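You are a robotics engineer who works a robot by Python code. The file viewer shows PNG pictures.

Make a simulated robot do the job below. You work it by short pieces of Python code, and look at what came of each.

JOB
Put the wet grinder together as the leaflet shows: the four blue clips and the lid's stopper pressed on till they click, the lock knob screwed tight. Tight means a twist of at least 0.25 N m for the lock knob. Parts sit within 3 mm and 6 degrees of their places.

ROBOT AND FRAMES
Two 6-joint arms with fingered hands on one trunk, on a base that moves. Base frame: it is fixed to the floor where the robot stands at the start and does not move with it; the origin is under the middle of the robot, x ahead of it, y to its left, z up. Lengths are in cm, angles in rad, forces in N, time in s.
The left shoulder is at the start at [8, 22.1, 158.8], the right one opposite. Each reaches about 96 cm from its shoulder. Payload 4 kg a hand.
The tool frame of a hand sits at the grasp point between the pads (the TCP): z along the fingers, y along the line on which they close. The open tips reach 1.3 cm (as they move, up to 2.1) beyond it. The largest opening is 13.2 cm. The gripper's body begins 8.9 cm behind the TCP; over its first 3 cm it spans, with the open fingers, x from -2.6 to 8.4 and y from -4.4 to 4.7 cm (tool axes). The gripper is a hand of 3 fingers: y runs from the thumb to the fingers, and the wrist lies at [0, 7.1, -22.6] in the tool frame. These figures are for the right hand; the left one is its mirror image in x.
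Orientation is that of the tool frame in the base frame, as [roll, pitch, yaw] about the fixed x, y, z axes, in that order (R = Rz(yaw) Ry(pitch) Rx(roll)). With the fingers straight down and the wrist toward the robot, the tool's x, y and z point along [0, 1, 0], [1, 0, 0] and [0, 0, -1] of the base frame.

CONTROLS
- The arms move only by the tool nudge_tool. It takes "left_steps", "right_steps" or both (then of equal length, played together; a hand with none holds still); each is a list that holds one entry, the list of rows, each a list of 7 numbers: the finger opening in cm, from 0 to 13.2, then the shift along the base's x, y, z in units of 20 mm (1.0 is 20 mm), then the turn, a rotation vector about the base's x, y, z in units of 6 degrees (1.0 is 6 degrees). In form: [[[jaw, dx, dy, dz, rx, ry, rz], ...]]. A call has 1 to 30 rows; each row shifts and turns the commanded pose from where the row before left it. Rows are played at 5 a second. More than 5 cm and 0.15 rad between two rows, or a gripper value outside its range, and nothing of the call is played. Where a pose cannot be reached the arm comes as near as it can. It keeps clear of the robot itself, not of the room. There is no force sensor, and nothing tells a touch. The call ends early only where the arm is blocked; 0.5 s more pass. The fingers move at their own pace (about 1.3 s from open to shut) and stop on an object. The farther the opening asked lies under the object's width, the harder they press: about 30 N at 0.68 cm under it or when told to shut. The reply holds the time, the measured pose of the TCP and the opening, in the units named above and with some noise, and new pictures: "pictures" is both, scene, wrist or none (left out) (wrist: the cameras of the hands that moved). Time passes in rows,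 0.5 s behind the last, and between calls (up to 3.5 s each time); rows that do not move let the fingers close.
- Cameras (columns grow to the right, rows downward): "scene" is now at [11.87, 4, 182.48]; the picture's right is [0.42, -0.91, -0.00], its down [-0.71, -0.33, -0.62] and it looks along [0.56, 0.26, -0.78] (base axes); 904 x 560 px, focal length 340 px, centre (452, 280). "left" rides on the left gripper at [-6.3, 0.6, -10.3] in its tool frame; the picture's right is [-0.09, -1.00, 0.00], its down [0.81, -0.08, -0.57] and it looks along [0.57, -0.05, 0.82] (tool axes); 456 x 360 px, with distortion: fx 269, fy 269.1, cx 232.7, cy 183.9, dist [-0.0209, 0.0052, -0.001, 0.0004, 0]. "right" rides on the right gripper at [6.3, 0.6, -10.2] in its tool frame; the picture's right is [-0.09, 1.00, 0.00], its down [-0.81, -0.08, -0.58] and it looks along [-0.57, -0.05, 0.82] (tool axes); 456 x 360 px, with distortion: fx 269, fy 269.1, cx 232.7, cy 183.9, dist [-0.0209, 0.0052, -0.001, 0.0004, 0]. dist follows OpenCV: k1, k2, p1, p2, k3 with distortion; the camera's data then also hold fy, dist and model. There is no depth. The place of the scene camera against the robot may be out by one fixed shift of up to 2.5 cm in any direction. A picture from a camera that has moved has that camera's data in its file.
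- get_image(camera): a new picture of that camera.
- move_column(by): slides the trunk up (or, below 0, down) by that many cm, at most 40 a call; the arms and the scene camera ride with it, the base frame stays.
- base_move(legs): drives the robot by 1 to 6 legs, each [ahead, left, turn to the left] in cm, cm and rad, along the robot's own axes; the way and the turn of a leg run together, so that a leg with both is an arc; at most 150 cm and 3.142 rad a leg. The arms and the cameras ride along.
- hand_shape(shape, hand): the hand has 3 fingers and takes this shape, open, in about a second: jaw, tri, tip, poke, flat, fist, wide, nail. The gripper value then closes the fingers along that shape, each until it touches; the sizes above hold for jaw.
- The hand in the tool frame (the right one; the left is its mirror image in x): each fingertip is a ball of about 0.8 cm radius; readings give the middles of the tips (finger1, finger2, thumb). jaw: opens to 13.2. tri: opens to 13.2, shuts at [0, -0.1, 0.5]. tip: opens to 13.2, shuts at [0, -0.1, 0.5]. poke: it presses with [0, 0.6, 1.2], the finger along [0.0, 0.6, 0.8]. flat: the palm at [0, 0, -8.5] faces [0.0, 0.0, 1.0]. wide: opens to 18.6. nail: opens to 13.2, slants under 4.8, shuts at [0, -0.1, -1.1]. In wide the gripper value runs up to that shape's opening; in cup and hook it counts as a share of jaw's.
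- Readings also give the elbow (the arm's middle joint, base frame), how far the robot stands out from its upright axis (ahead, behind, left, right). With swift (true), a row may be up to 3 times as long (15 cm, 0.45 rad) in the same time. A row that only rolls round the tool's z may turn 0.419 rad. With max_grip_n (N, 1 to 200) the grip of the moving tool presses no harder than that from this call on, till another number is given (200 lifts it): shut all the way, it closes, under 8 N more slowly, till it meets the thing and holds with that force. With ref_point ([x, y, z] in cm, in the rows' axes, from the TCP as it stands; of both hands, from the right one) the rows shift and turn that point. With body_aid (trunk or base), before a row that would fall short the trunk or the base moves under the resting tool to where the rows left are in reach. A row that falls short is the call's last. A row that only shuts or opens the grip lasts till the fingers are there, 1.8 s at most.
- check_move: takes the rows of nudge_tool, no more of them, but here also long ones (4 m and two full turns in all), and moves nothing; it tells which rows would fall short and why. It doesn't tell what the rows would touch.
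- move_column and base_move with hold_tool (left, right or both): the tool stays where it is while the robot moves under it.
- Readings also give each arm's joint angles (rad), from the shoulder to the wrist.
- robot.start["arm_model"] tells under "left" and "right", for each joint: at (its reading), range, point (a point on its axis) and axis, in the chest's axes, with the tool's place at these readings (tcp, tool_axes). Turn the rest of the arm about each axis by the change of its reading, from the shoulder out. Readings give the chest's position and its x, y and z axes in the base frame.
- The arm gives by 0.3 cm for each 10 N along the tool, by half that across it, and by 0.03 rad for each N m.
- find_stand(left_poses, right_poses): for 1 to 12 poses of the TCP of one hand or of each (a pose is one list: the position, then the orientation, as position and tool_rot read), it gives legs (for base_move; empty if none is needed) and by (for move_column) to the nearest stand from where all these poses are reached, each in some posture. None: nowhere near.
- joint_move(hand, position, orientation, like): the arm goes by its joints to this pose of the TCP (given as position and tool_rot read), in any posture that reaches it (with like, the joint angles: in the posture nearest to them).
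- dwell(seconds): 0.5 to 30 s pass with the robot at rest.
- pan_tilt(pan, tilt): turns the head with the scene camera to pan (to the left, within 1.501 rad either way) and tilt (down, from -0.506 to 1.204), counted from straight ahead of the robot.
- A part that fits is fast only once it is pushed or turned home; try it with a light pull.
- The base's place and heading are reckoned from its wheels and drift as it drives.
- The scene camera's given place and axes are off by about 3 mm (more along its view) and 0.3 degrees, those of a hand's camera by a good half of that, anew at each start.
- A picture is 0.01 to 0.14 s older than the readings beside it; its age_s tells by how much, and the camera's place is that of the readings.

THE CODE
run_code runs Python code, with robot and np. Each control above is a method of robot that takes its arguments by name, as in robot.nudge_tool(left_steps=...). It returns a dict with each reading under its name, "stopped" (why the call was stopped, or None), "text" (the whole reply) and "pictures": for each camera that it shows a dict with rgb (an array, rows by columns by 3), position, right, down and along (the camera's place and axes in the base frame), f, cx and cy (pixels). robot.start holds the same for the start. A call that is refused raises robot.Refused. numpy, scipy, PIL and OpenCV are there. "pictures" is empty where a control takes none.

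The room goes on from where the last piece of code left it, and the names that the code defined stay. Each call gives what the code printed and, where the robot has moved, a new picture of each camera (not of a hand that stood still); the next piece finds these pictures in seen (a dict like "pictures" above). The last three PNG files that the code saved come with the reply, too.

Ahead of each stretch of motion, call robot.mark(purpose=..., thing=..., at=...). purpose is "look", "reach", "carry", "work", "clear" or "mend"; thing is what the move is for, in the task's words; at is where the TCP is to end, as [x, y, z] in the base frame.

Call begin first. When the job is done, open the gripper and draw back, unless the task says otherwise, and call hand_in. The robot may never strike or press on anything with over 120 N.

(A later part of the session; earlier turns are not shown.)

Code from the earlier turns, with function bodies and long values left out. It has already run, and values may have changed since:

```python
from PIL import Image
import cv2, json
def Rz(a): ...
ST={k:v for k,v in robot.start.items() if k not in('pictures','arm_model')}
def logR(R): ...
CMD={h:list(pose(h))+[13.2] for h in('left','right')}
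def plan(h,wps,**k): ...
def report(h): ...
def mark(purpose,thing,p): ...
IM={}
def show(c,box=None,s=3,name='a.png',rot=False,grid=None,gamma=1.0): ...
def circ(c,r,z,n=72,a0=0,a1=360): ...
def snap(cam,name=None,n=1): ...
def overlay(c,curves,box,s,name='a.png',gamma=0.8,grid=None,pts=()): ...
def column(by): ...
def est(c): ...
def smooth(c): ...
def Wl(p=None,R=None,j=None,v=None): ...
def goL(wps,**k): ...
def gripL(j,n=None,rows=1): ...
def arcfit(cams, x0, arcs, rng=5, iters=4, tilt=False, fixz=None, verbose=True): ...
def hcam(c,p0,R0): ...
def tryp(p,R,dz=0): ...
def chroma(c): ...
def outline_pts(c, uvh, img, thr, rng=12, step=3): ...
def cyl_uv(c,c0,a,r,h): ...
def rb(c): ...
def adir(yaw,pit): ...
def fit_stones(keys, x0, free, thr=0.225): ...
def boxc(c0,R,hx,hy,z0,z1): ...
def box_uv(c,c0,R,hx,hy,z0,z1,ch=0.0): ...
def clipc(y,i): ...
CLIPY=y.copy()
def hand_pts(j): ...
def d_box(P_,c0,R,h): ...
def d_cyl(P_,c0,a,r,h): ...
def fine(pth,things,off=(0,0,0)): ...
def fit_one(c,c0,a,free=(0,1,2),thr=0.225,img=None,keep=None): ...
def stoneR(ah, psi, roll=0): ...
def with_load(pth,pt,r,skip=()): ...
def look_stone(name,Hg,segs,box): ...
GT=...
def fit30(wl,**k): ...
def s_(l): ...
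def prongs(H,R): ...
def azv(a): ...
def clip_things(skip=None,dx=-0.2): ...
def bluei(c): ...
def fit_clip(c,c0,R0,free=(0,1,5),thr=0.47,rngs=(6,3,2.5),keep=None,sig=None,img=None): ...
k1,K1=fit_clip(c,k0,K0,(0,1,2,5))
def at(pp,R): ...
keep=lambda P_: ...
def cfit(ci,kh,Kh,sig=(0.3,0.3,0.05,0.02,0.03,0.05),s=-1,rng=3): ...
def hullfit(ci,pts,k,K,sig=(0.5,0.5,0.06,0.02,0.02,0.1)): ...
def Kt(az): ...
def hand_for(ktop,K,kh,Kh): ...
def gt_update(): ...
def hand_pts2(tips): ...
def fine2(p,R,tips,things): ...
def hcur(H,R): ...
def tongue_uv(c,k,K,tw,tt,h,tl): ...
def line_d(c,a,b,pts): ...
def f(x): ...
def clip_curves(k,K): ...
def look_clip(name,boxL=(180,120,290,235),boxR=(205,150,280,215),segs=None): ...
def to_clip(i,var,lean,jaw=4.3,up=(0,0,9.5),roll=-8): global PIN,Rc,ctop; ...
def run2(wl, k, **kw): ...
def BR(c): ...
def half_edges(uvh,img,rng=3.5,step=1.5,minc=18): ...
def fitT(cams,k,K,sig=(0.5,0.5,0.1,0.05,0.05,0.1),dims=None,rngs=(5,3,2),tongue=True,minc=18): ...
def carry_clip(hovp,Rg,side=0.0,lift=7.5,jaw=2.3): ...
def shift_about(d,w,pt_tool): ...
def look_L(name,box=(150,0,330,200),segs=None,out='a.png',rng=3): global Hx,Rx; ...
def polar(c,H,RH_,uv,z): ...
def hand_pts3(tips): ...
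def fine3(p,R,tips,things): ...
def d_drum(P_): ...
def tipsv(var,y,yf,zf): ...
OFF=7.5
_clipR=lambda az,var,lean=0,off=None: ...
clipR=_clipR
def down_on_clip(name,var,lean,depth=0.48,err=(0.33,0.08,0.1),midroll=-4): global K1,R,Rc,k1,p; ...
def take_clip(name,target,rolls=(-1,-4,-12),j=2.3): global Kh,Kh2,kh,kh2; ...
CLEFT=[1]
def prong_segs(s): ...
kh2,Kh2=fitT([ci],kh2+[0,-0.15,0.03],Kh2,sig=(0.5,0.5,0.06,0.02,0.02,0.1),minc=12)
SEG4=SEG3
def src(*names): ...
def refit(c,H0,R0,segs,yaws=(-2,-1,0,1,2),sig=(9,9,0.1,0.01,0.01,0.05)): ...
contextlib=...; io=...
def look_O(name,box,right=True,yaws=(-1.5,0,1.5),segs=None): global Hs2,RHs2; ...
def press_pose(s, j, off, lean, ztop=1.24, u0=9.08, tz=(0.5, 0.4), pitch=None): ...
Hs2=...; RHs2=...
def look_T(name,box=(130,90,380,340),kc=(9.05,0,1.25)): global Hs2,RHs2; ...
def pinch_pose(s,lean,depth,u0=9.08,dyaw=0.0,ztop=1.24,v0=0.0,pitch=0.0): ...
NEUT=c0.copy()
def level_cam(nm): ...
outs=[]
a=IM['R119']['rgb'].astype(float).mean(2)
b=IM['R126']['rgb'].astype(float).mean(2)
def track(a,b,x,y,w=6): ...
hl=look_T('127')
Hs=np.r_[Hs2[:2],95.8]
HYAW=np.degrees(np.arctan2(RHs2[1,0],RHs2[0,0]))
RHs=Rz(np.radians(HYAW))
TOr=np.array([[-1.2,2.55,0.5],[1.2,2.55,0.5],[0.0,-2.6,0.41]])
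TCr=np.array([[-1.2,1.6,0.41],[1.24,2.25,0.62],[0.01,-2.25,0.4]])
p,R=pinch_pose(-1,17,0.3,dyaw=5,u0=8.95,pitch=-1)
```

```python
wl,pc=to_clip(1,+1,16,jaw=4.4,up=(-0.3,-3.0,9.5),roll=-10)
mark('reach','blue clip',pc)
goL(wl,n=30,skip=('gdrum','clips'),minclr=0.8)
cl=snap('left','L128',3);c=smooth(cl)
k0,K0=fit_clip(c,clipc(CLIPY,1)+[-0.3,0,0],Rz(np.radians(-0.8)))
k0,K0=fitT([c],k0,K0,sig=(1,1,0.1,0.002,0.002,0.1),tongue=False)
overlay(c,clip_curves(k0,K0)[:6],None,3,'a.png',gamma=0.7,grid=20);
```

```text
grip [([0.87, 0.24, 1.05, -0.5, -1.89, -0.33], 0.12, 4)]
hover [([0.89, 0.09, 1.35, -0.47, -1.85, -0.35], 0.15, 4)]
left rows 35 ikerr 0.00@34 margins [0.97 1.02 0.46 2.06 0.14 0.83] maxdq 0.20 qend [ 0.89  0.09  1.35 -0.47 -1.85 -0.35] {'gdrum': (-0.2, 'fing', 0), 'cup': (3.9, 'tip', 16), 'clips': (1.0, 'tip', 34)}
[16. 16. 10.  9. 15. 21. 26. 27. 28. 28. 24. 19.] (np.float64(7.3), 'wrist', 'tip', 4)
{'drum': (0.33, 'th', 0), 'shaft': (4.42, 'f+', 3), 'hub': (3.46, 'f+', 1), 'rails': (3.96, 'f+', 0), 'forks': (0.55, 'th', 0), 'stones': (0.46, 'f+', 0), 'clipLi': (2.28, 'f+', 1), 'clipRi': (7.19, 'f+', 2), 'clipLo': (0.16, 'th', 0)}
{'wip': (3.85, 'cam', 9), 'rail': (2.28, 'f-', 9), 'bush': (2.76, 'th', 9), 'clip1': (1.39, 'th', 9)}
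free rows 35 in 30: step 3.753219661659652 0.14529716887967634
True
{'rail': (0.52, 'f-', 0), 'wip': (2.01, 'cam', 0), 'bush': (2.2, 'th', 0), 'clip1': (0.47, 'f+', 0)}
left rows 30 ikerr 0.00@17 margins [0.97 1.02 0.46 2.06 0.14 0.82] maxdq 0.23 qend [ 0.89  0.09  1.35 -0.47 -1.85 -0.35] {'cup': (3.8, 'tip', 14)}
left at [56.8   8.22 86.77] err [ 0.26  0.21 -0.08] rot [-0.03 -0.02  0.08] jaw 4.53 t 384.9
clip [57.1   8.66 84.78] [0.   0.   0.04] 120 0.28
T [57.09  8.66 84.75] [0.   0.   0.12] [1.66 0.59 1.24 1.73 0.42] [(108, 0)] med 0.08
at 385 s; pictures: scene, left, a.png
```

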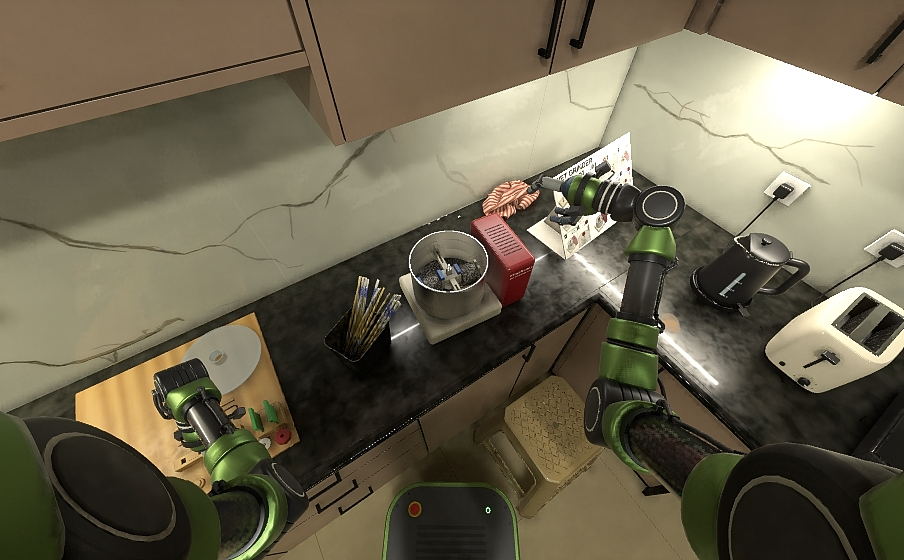

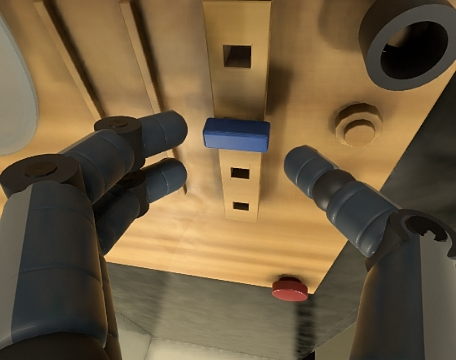

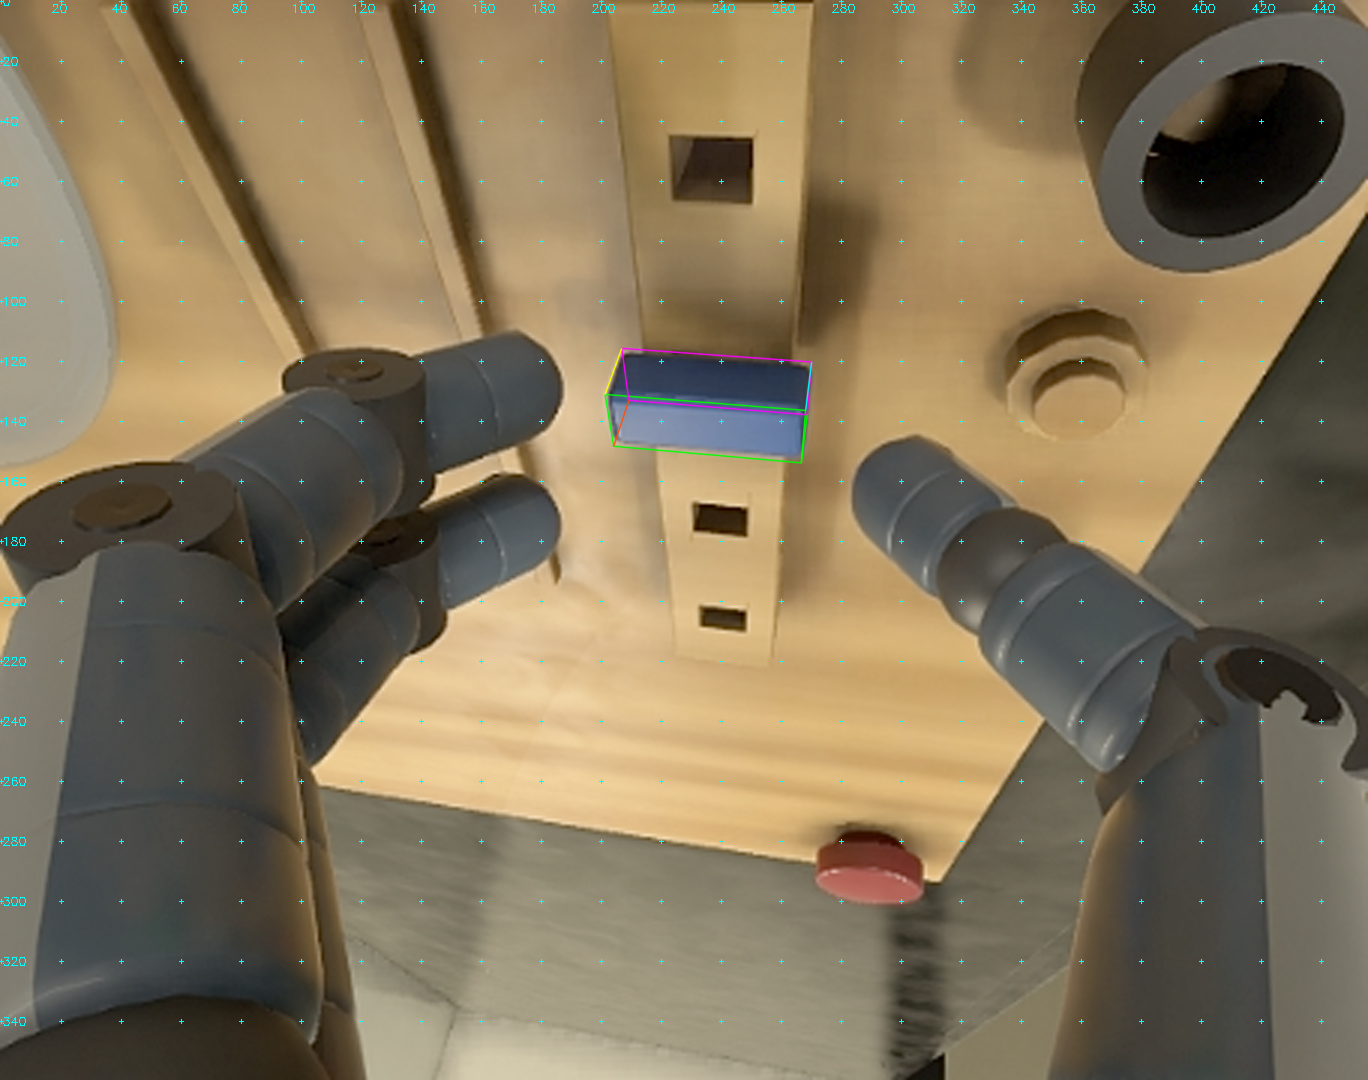

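```python
d=down_on_clip('L129',+1,16,depth=0.24,err=(0.33,0.1,0.05));print(d)
print(((p+IM['L129']['tips']@R.T-k1)@K1).round(2))
```

```text
{'clip': (0.56, 'th', 4), 'rail': (0.54, 'f-', 6)}
{'clip': (0.56, 'th', 4), 'rail': (0.54, 'f-', 6)}
left rows 7 ikerr 0.00@6 margins [0.98 1.24 1.05 2.36 0.1  2.66] maxdq 0.07 qend [ 0.86  0.22  1.08 -0.5  -1.91 -0.32] {'counter': (2.5, 'tip', 6), 'wipers': (2.7, 'cam', 6)}
left at [56.8   7.93 84.99] err [0.12 0.   0.23] rot [-0.14  0.14  0.04] jaw 4.53 t 386.6
T [57.    8.59 84.92] [ 0.  -0.   0.1] [1.66 0.59 1.24 1.73 0.42] [(120, 0)] med 0.10
pinch point [0.55 0.17 0.44] want [0.53 0.   0.46] [ 0.13  0.99 -0.  ]
[ 0.17 -0.01  0.02]
[[ 2.47 -2.05 -0.84]
 [ 2.88  0.28 -0.29]
 [-3.34 -0.08 -0.25]]
at 387 s; pictures: scene, left, a.png
```

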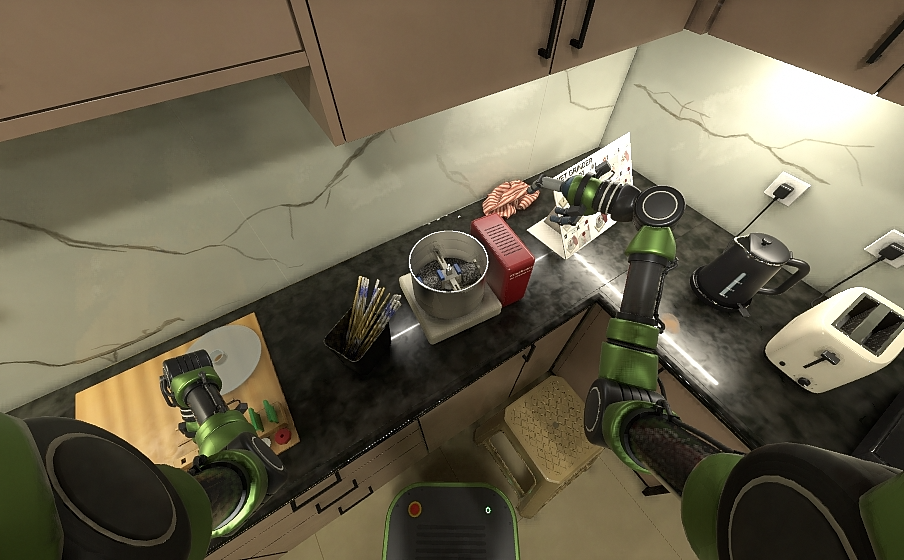

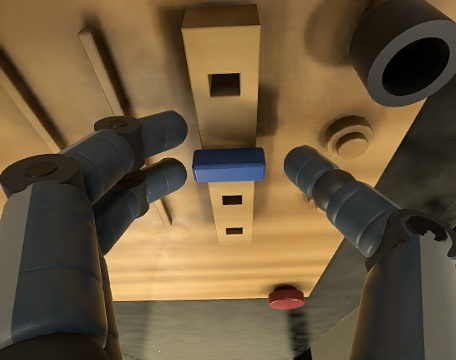

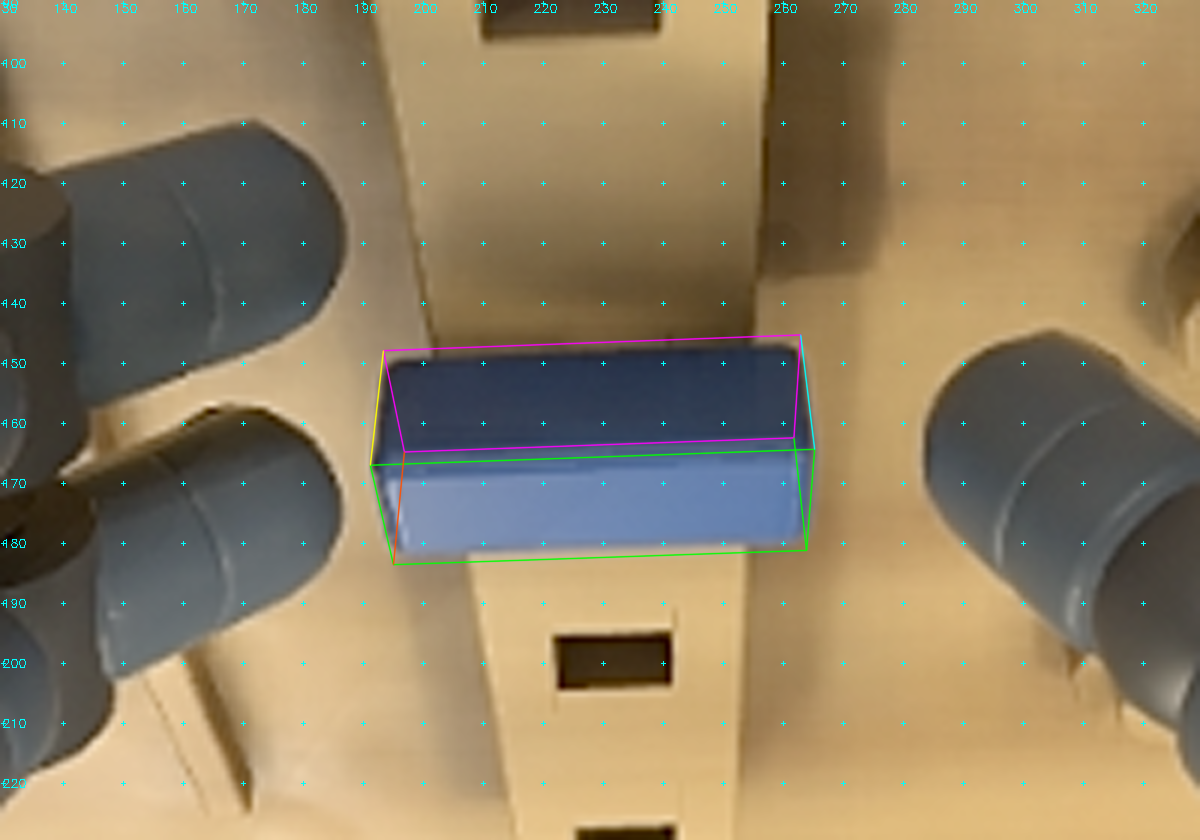

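```python
dd=np.array([0.2,0.0,-0.04])
goL([Wl(CMD['left'][0]+dd,None,None,0.3)],skip=('clips',),minclr=0.8,blend=1.0)
p=p+dd
ci2=take_clip('L130',Hs+RHs@[-9.08,0,1.5],rolls=(-1,-4,-12),j=2.4)
tp_=np.array(ST['left_fingertips']);print('tips in clip frame',((tp_-kh2)@Kh2).round(2))
```

```text
left rows 2 ikerr 0.00@1 margins [1.01 1.38 1.04 2.36 0.1  2.68] maxdq 0.01 qend [ 0.86  0.23  1.07 -0.5  -1.9  -0.32] {'counter': (2.4, 'tip', 0), 'wipers': (2.6, 'cam', 0)}
left at [57.02  7.99 84.83] err [0.14 0.06 0.11] rot [-0.14  0.14  0.04] jaw 4.53 t 387.2
grip 2.94 [[-1.19, 1.79, 0.35], [1.24, 2.4, 0.51], [0.04, -1.96, 0.28]] None t 388.7
T [0.74 0.1  0.15] [ 0.09 -0.01  0.44] [1.66 0.59 1.24 1.73 0.42] [(82, 0)] med 0.21
left rows 8 ikerr 0.00@0 margins [0.98 1.2  1.04 2.36 0.07 2.64] maxdq 0.09 qend [ 0.89  0.05  1.46 -0.46 -1.9  -0.36] {'counter': (2.6, 'tip', 0), 'wipers': (2.8, 'cam', 0)}
left at [56.99  7.96 89.16] err [ 0.27  0.03 -0.03] rot [-0.11  0.23  0.01] jaw 2.62 t 390.9
[[-1.21, 1.19, 0.33], [1.24, 2.4, 0.51], [-0.01, -2.04, 0.25]]
T [0.73 0.13 0.17] [ 0.75 -1.44 -2.47] [1.66 0.59 1.24 1.73 0.42] [(77, 21)] med 0.19
[[ 0.17  0.94  0.29]
 [ 0.99 -0.17 -0.03]
 [ 0.02  0.29 -0.96]]
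tips in clip frame [[ 0.72 -1.96 -0.76]
 [ 2.33  0.2  -0.26]
 [-2.26 -0.32 -0.22]]
at 391 s; pictures: scene, left, a.png
```

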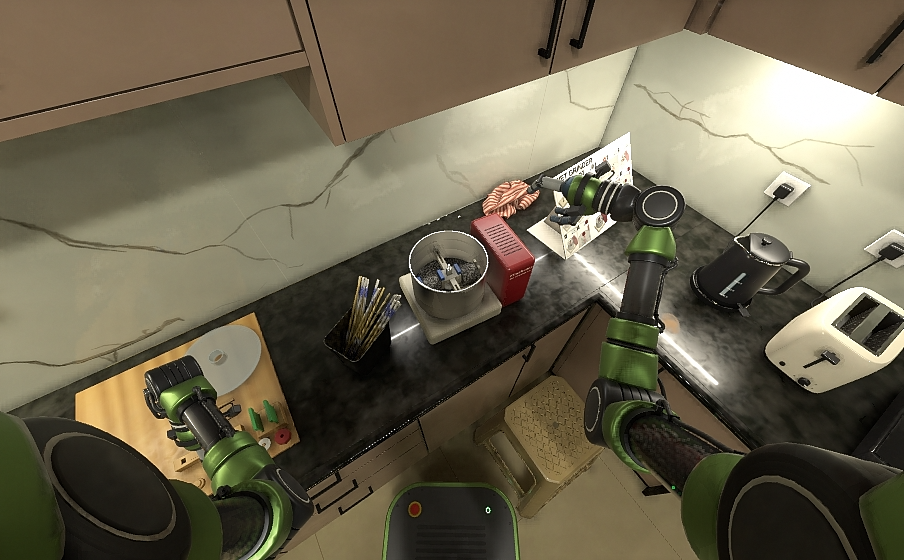

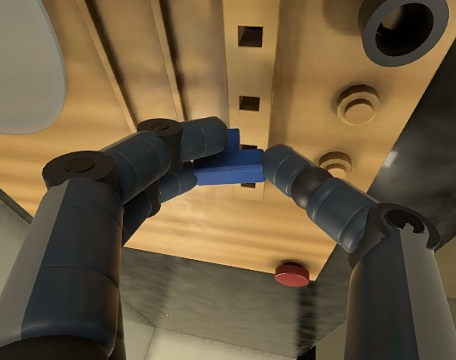

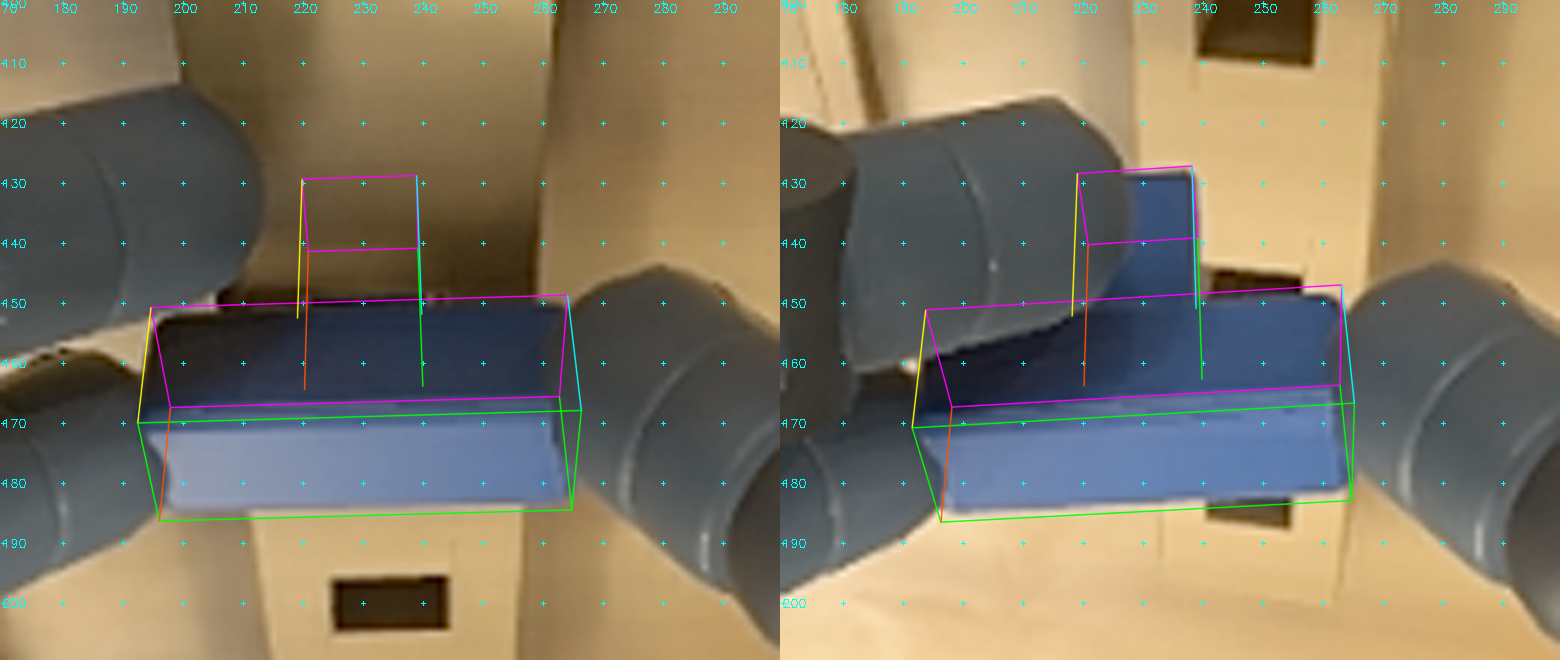

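```python
CLEFT=[]
Kg=RHs@Kt(90);pg,Rg=hand_for(Hs+RHs@[-9.08,0,1.24],Kg,kh2,Kh2)
TN=np.array(ST['left_fingertips'])
print(pg,fine3(pg,Rg,TN,GT),((pg+TN@Rg.T-Hs)@RHs).round(2).tolist())
print([tryp(pg-[0.2,0.1,0.8],Rg,dz) for dz in(-3,-4.5,-6)])
hov=pg+RHs@[0.8,0,2.4]-[0.2,0.1,0.12]
hovp=hov+[0,0,4.5]
wl=carry_clip(hovp,Rg,side=1.0,lift=4.0,jaw=2.4)
fine([(hov+[0,0,z],Rg,2.4) for z in np.linspace(4.5,0,6)],GT,np.array([0.2,0.1,0.12]));
```

```text
[ 60.69 -71.43  96.99] {'drum': (0.25, 'th', 15), 'shaft': (3.68, 'cam', 1), 'hub': (3.7, 'f-', 6), 'rails': (4.46, 'f+', 0), 'forks': (0.36, 'f+', 0), 'stones': (-0.08, 'f-', 0), 'clipLi': (6.04, 'cam', 2), 'clipRi': (2.37, 'f-', 8), 'clipLo': (8.39, 'cam', 2)} [[-7.12, 0.72, 0.48], [-9.28, 2.33, 0.98], [-8.76, -2.26, 1.02]]
[[([-0.4, 0.79, 0.58, -0.4, -0.66, -2.14], 0.54, 2)], [([-0.4, 0.77, 0.67, -0.37, -0.73, -2.18], 0.64, 2)], [([-0.4, 0.75, 0.75, -0.35, -0.78, -2.21], 0.71, 2)]]
left rows 33 ikerr 0.00@30 margins [0.98 0.98 0.39 2.4  0.11 0.68] maxdq 0.16 qend [-0.39  0.71  0.87 -0.32 -0.85 -2.25] {'clips': (2.9, 'tip', 0), 'gdrum': (1.6, 'tip', 32), 'motor': (3.6, 'tip', 32)}
[20. 25. 29. 32. 35. 35. 33. 30. 27. 20. 17.] (np.float64(8.4), 'wrist', 'tip', 31)
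load {'cup': 3.1, 'motor': 2.2, 'shaft': 4.8, 'gdrum': 0.5, 'clips': 1.1}
free rows 33 in 30: step 4.117706973594506 0.13589640122504082
True
{'drum': (1.42, 'f+', 9), 'shaft': (6.02, 'f-', 9), 'clipRi': (5.81, 'f-', 9), 'forks': (6.67, 'f-', 9), 'stones': (6.58, 'f-', 9), 'hub': (7.38, 'f-', 9)}
{'drum': (1.05, 'th', 3), 'shaft': (4.72, 'f-', 5), 'hub': (4.0, 'f-', 5), 'forks': (2.51, 'th', 5), 'stones': (2.26, 'f-', 5), 'clipRi': (2.49, 'f-', 5), 'rails': (6.3, 'f-', 5), 'clipLi': (7.39, 'f-', 5)}
at 391 s; pictures: none, as the robot has not moved
```

```python
mark('carry','blue clip',pg)
goL(wl,n=30,skip=('clips',),minclr=0.8)
column(-4.5)
cl=snap('left','L131',3);c=smooth(cl);p,R=est(cl);report('left')
overlay(c,hcur(Hs,RHs)+clip_curves(p+R@kh2,R@Kh2),None,3,'a.png',gamma=0.7,grid=20);
```

```text
left rows 30 ikerr 0.00@27 margins [0.98 0.98 0.38 2.4  0.11 0.69] maxdq 0.17 qend [-0.39  0.71  0.87 -0.32 -0.85 -2.25] {'gdrum': (1.6, 'tip', 29), 'motor': (3.6, 'tip', 29)}
left at [ 60.73 -70.55 103.61] err [ 0.13  0.19 -0.16] rot [-0.01 -0.05  0.05] jaw 2.58 t 398.1
column None -4.440000000000026 [-75.2, 8.8]
left at [ 60.71 -70.55  99.42] err [0.11 0.18 0.15] rot [-0.01 -0.05  0.05] jaw 2.58 t 399.3
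at 399 s; pictures: scene, right, left, a.png
```

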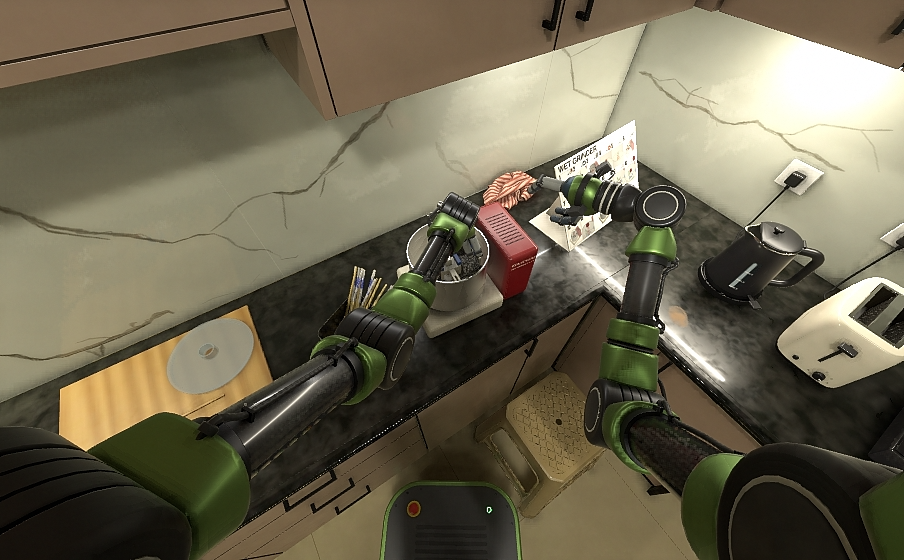

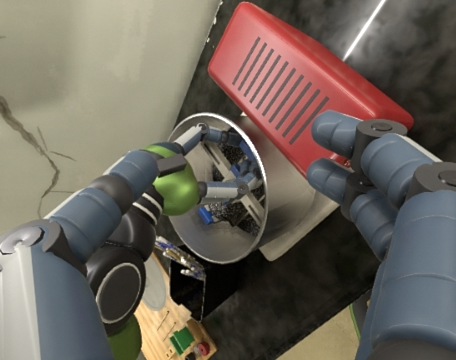

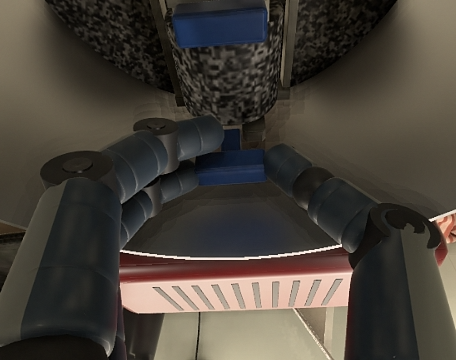

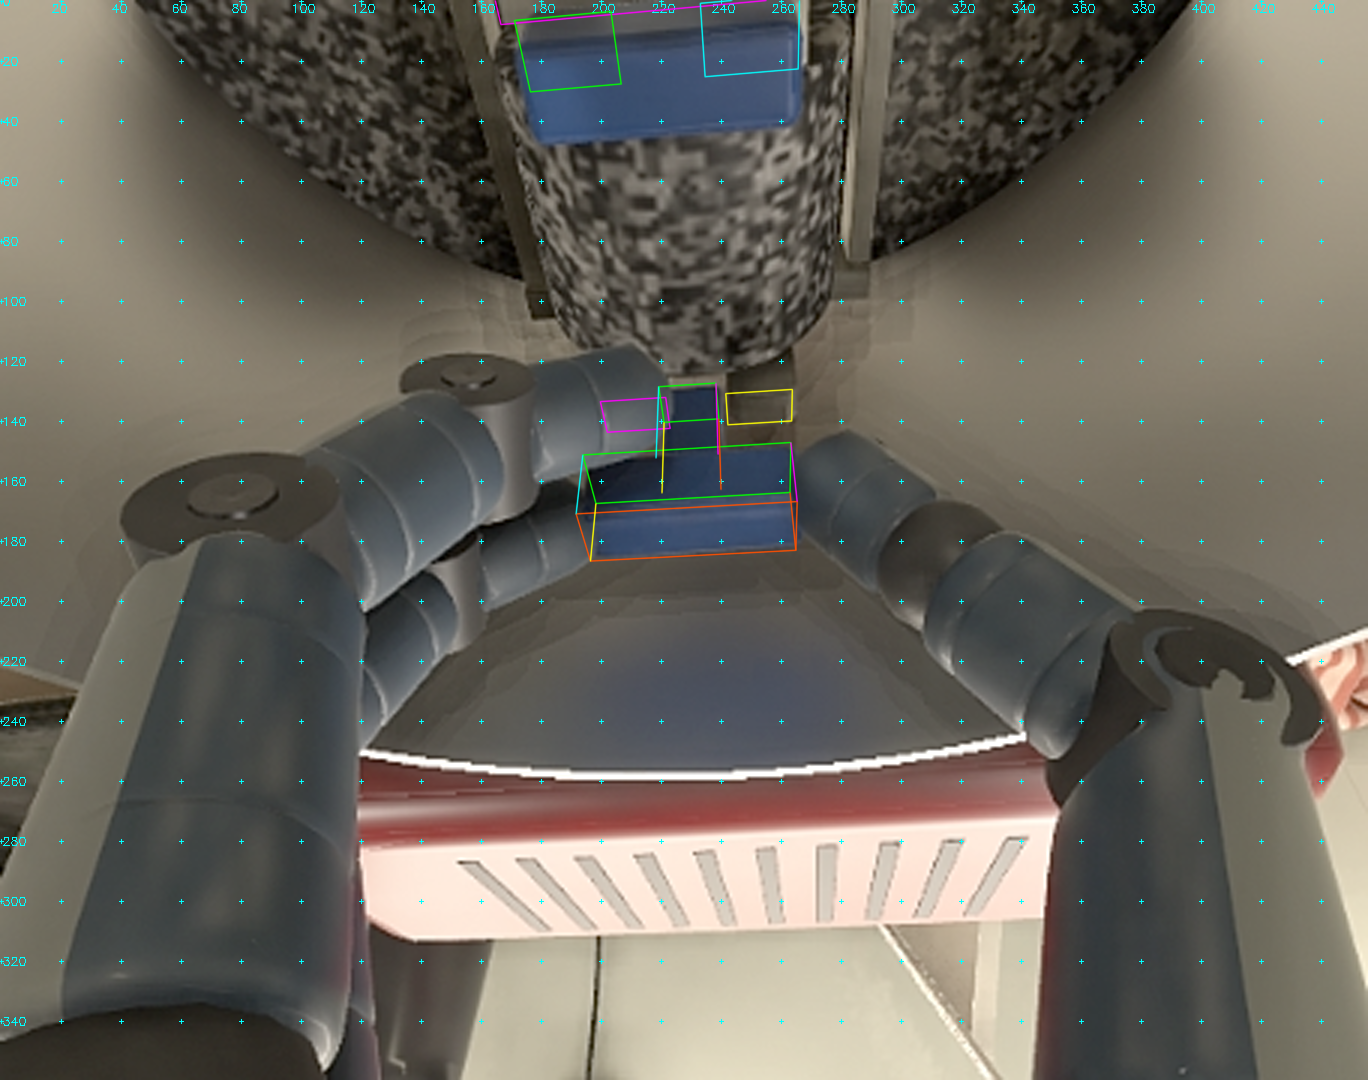

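```python
cl=snap('left','L131',6);c=smooth(cl);p,R=est(cl)
hl=hcam(c,Hs,RHs)
kI,KI=fitT([hl],np.array([-2.66,0,1.26]),Kt(90),sig=(0.3,0.3,0.08,0.003,0.003,0.05),tongue=False,rngs=(4,2),minc=12)
rail=lambda s:[np.array([[-3,s*v,z],[-9.46,s*v,z]]) for v,z in((3.25,-4.2),(3.75,-4.2),(3.25,-5.3))]
cur=prongs(np.zeros(3),np.eye(3))+rail(1)+rail(-1)
overlay(hl,cur,(160,0,310,160),7,'a.png',gamma=0.6,grid=10);
show(cl,(200,100,290,170),12,'b.png',gamma=0.5,grid=10);
overlay(hl,[circ((0,0),10.78,6.6),circ((0,0),11.15,6.6),circ((0,0),10.78,-5.95)],None,3,'c.png',gamma=0.7);
```

```text
T [-2.65 -0.06  1.35] [-0.    0.01 -0.31] [1.66 0.59 1.24 1.73 0.42] [(115, 0)] med 0.18
at 399 s; pictures: a.png, b.png, c.png
```

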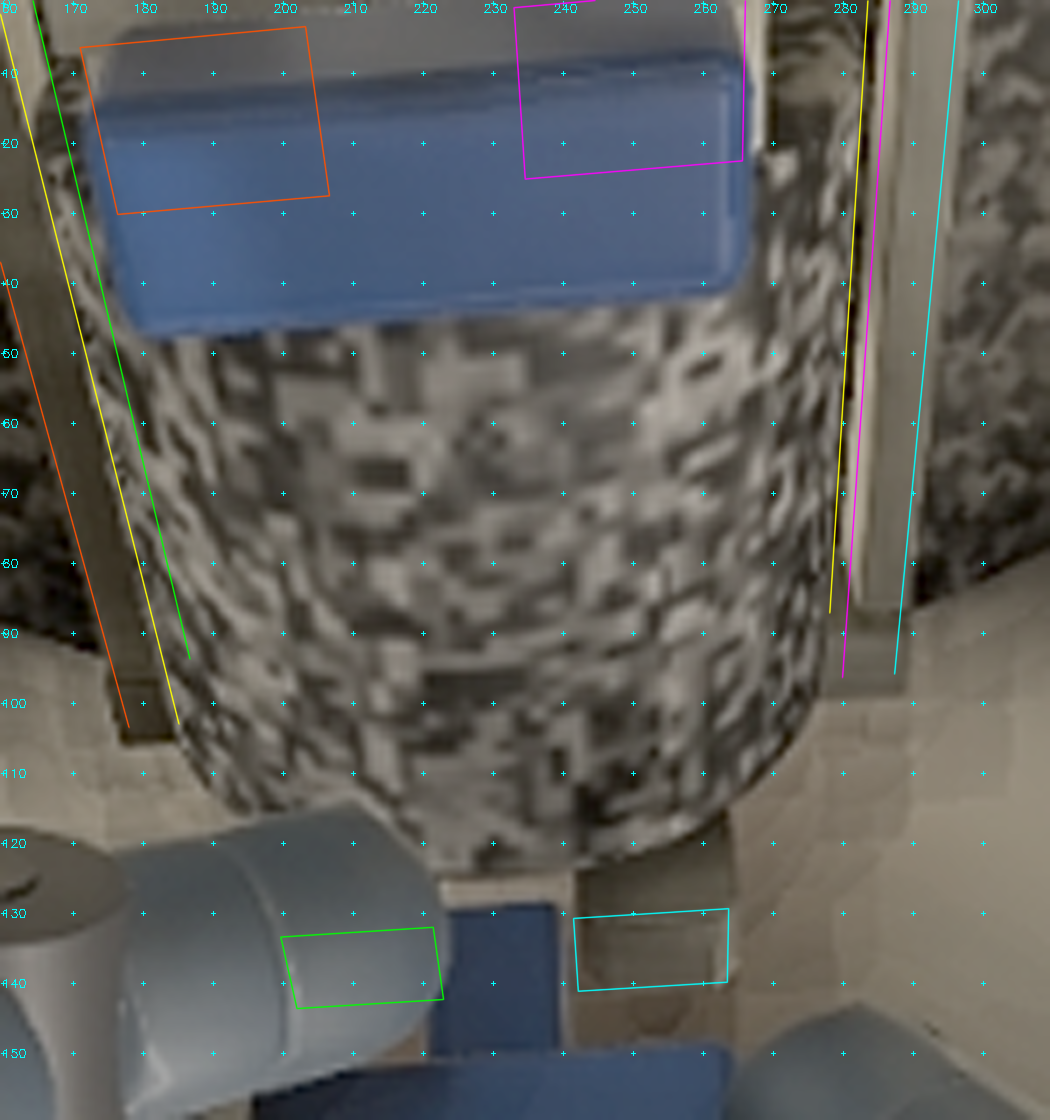

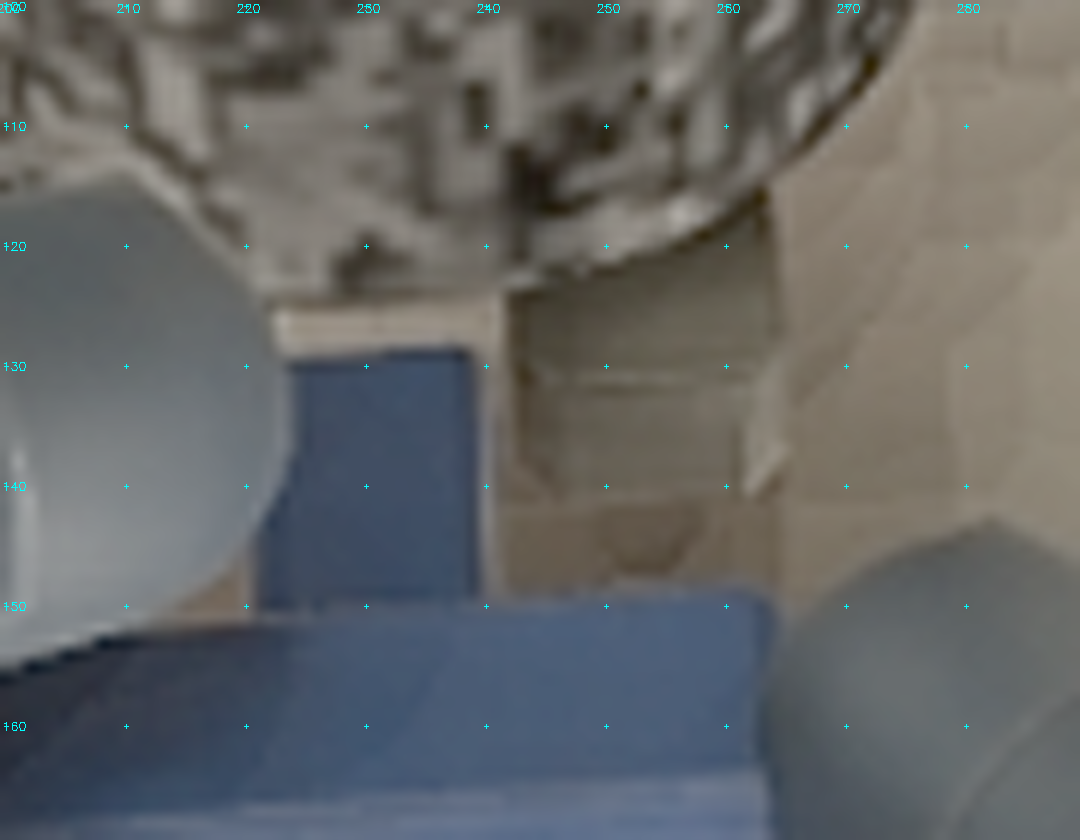

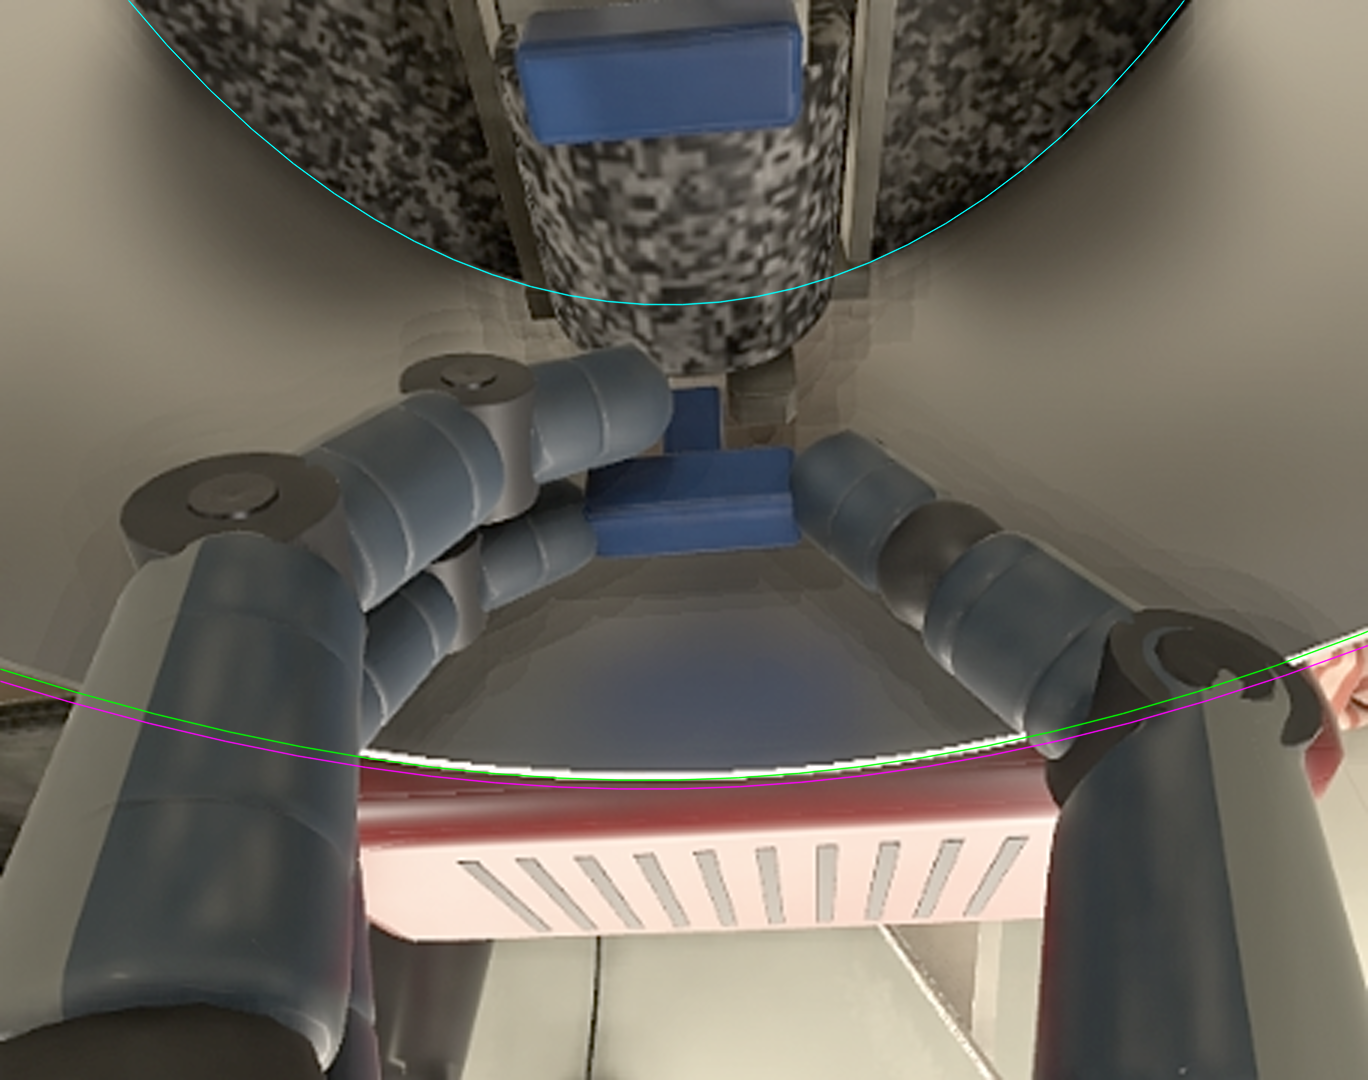

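```python
Hs=Hs+RHs@[0,-0.05,0.03]
def clip_in_holder(name,n=3,kI0=(-2.66,0,1.28)):
    cl=snap('left',name,n);c=smooth(cl);p,R=est(cl);hl=hcam(c,Hs,RHs)
    k=RHs.T@(p+R@kh2-Hs);K=RHs.T@R@Kh2
    print('by hand',k,np.degrees(logR(K@Kt(90).T)),'tip',k+K@[0,0,-2.97],'err',p-CMD['left'][0],cl['tips'].tolist())
    kf,Kf=fitT([hl],k,K,sig=(0.2,0.3,0.1,0.02,0.02,0.05),tongue=False,rngs=(4,2),minc=12)
    return hl,k,K,kf,Kf
hl,k,K,kf,Kf=clip_in_holder('L131b')
d=RHs@(np.array([-9.07,0,1.85])-k)
c0=CMD['left'][0].copy();print(d)
wl=[Wl(c0+[d[0],d[1],-0.1],None,None,0.45),Wl(c0+d,None,None,0.45)]
fine(plan('left',wl),GT,np.array([0.13,0.18,0.12]))
goL(wl[:1],skip=('gdrum','shaft'),minclr=0.0,blend=2.0)
hl,k,K,kf,Kf=clip_in_holder('L132')
overlay(hl,prongs(np.zeros(3),np.eye(3))+clip_curves(kf,Kf),(160,0,310,200),5,'a.png',gamma=0.6,grid=10);
fitT([hl],np.array([-2.66,0,1.28]),Kt(90),sig=(0.3,0.3,0.08,0.003,0.003,0.05),tongue=False,rngs=(4,2),minc=12);
show(IM['L132'],(200,100,290,170),12,'b.png',gamma=0.5,grid=10);
```

```text
by hand [-8.18  0.13  3.63] [-0.06 -0.04  0.09] tip [-8.18  0.12  0.66] err [0.14 0.21 0.14] [[-1.2, 1.38, 0.43], [1.24, 2.4, 0.51], [0.06, -2.11, 0.4]]
T [-8.27  0.11  3.56] [-0.57  0.02  2.12] [1.66 0.59 1.24 1.73 0.42] [(87, 0)] med 0.12
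[-0.01 -0.9  -1.78]
{'drum': (0.08, 'th', 5), 'shaft': (4.21, 'cam', 8), 'hub': (3.89, 'f-', 8), 'rails': (4.56, 'f-', 8), 'forks': (0.67, 'th', 8), 'stones': (0.56, 'f-', 8), 'clipLi': (6.63, 'cam', 8), 'clipRi': (2.49, 'f-', 0), 'clipLo': (8.84, 'cam', 8)}
left rows 4 ikerr 0.00@2 margins [1.48 1.42 0.78 2.54 1.15 0.74] maxdq 0.02 qend [-0.39  0.74  0.82 -0.33 -0.83 -2.24] {'motor': (1.9, 'tip', 3)}
left at [ 60.71 -71.36  99.22] err [0.11 0.27 0.05] rot [-0.01 -0.05  0.11] jaw 2.58 t 400.4
by hand [-9.04  0.02  3.43] [-0.05 -0.02  0.04] tip [-9.04  0.02  0.46] err [0.12 0.25 0.04] [[-1.2, 1.38, 0.43], [1.24, 2.4, 0.51], [0.06, -2.11, 0.4]]
T [-9.13 -0.    3.36] [-0.57  0.01  2.26] [1.66 0.59 1.24 1.73 0.42] [(86, 0)] med 0.12
T [-2.67  0.01  1.35] [ 0.   -0.   -0.39] [1.66 0.59 1.24 1.73 0.42] [(92, 0)] med 0.10
at 400 s; pictures: scene, left, a.png, b.png
```

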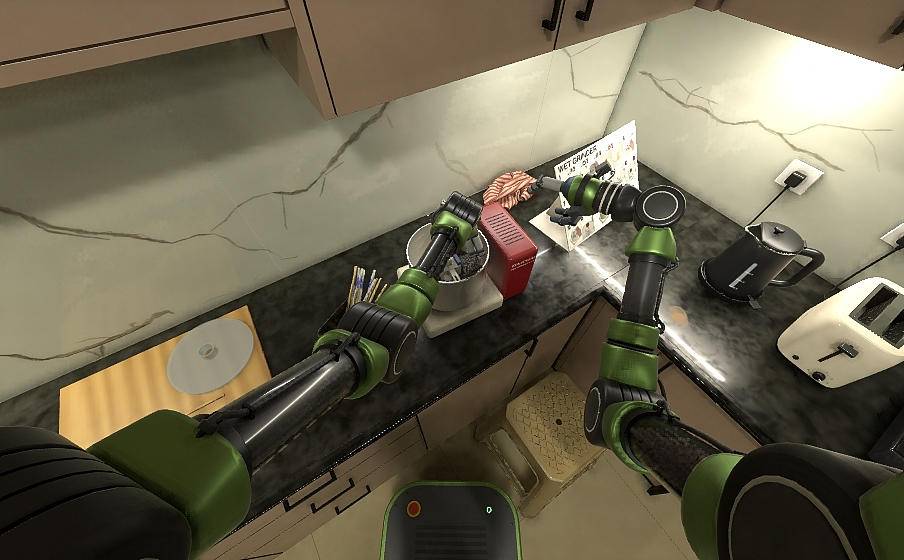

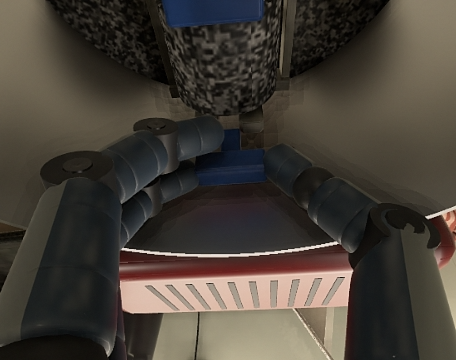

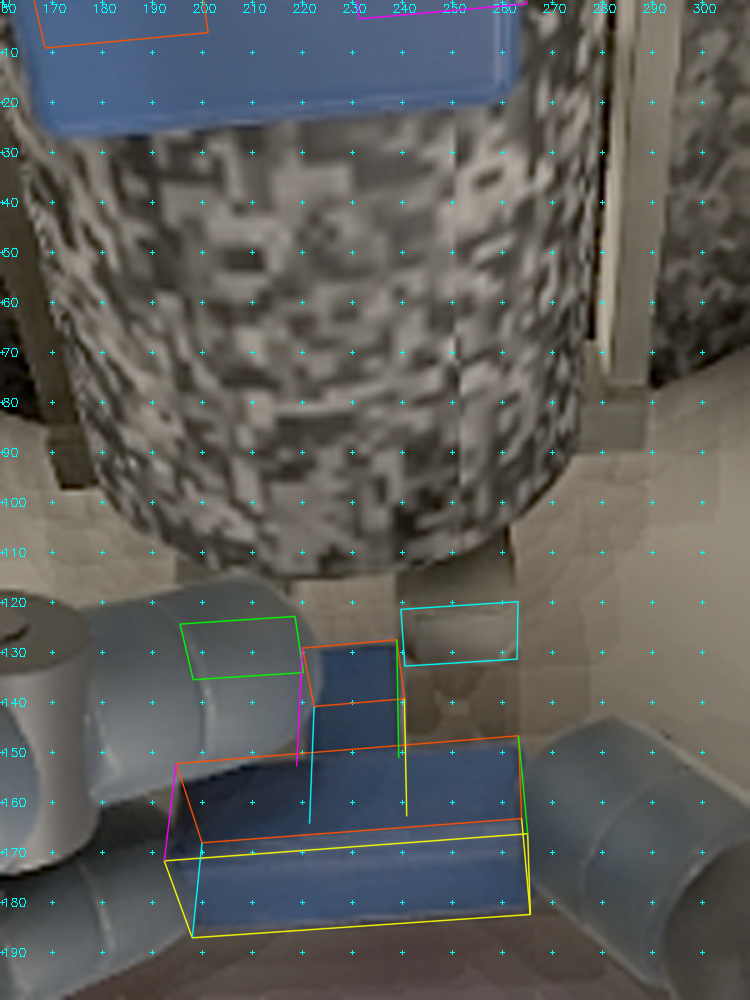

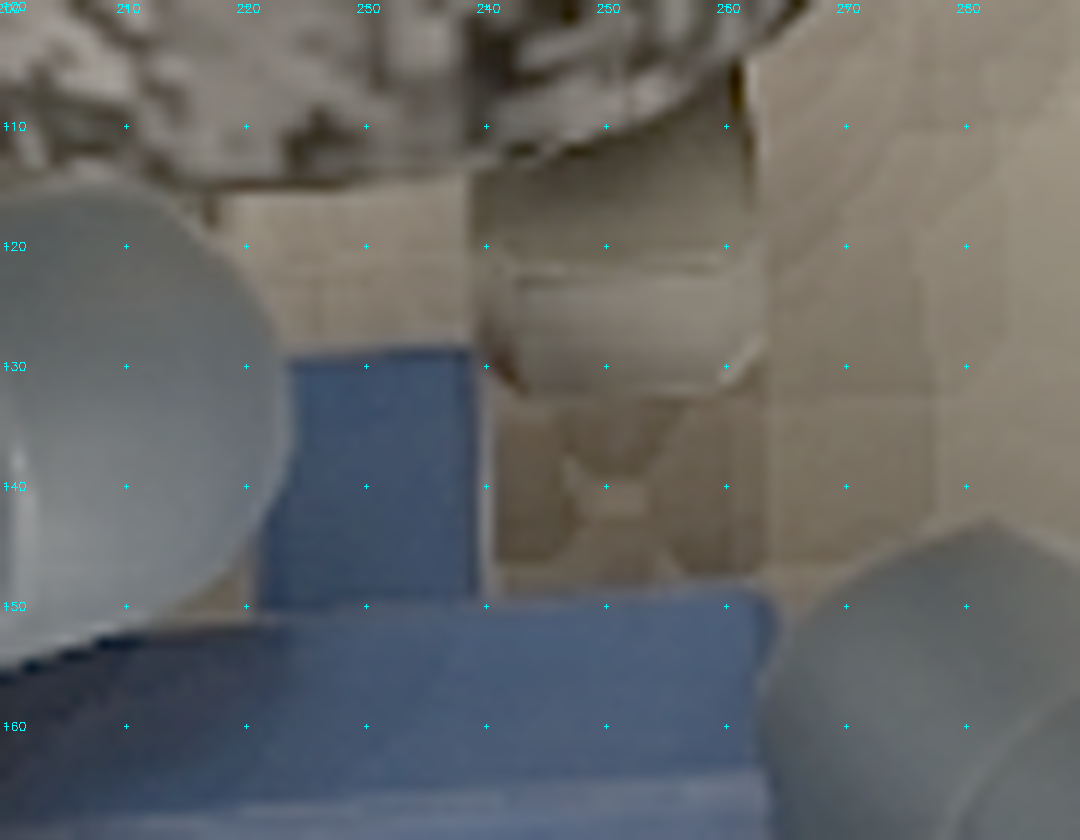

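```python
c0=CMD['left'][0].copy();tp=c0+RHs@[-0.01,0.06,-1.95]
goL([Wl(tp,None,None,0.4)],skip=('gdrum','shaft'),minclr=0.0,blend=2.0)
hl,k,K,kf,Kf=clip_in_holder('L133')
overlay(hl,prongs(np.zeros(3),np.eye(3))+clip_curves(k,K),(160,40,310,200),6,'a.png',gamma=0.6,grid=10);
```

```text
left rows 7 ikerr 0.00@6 margins [1.47 1.41 0.7  2.51 1.18 0.76] maxdq 0.02 qend [-0.39  0.75  0.74 -0.35 -0.77 -2.21] {'motor': (1.8, 'fing', 5)}
left at [ 60.64 -71.42  97.43] err [0.11 0.22 0.21] rot [-0.01 -0.05  0.05] jaw 2.58 t 402.1
by hand [-9.03  0.04  1.54] [-0.1  -0.03 -0.  ] tip [-9.03  0.03 -1.43] err [0.17 0.26 0.1 ] [[-1.2, 1.38, 0.43], [1.24, 2.4, 0.51], [0.06, -2.11, 0.4]]
T [-9.09  0.02  1.5 ] [-0.11  0.04  1.42] [1.66 0.59 1.24 1.73 0.42] [(76, 0)] med 0.14
at 402 s; pictures: scene, left, a.png
```

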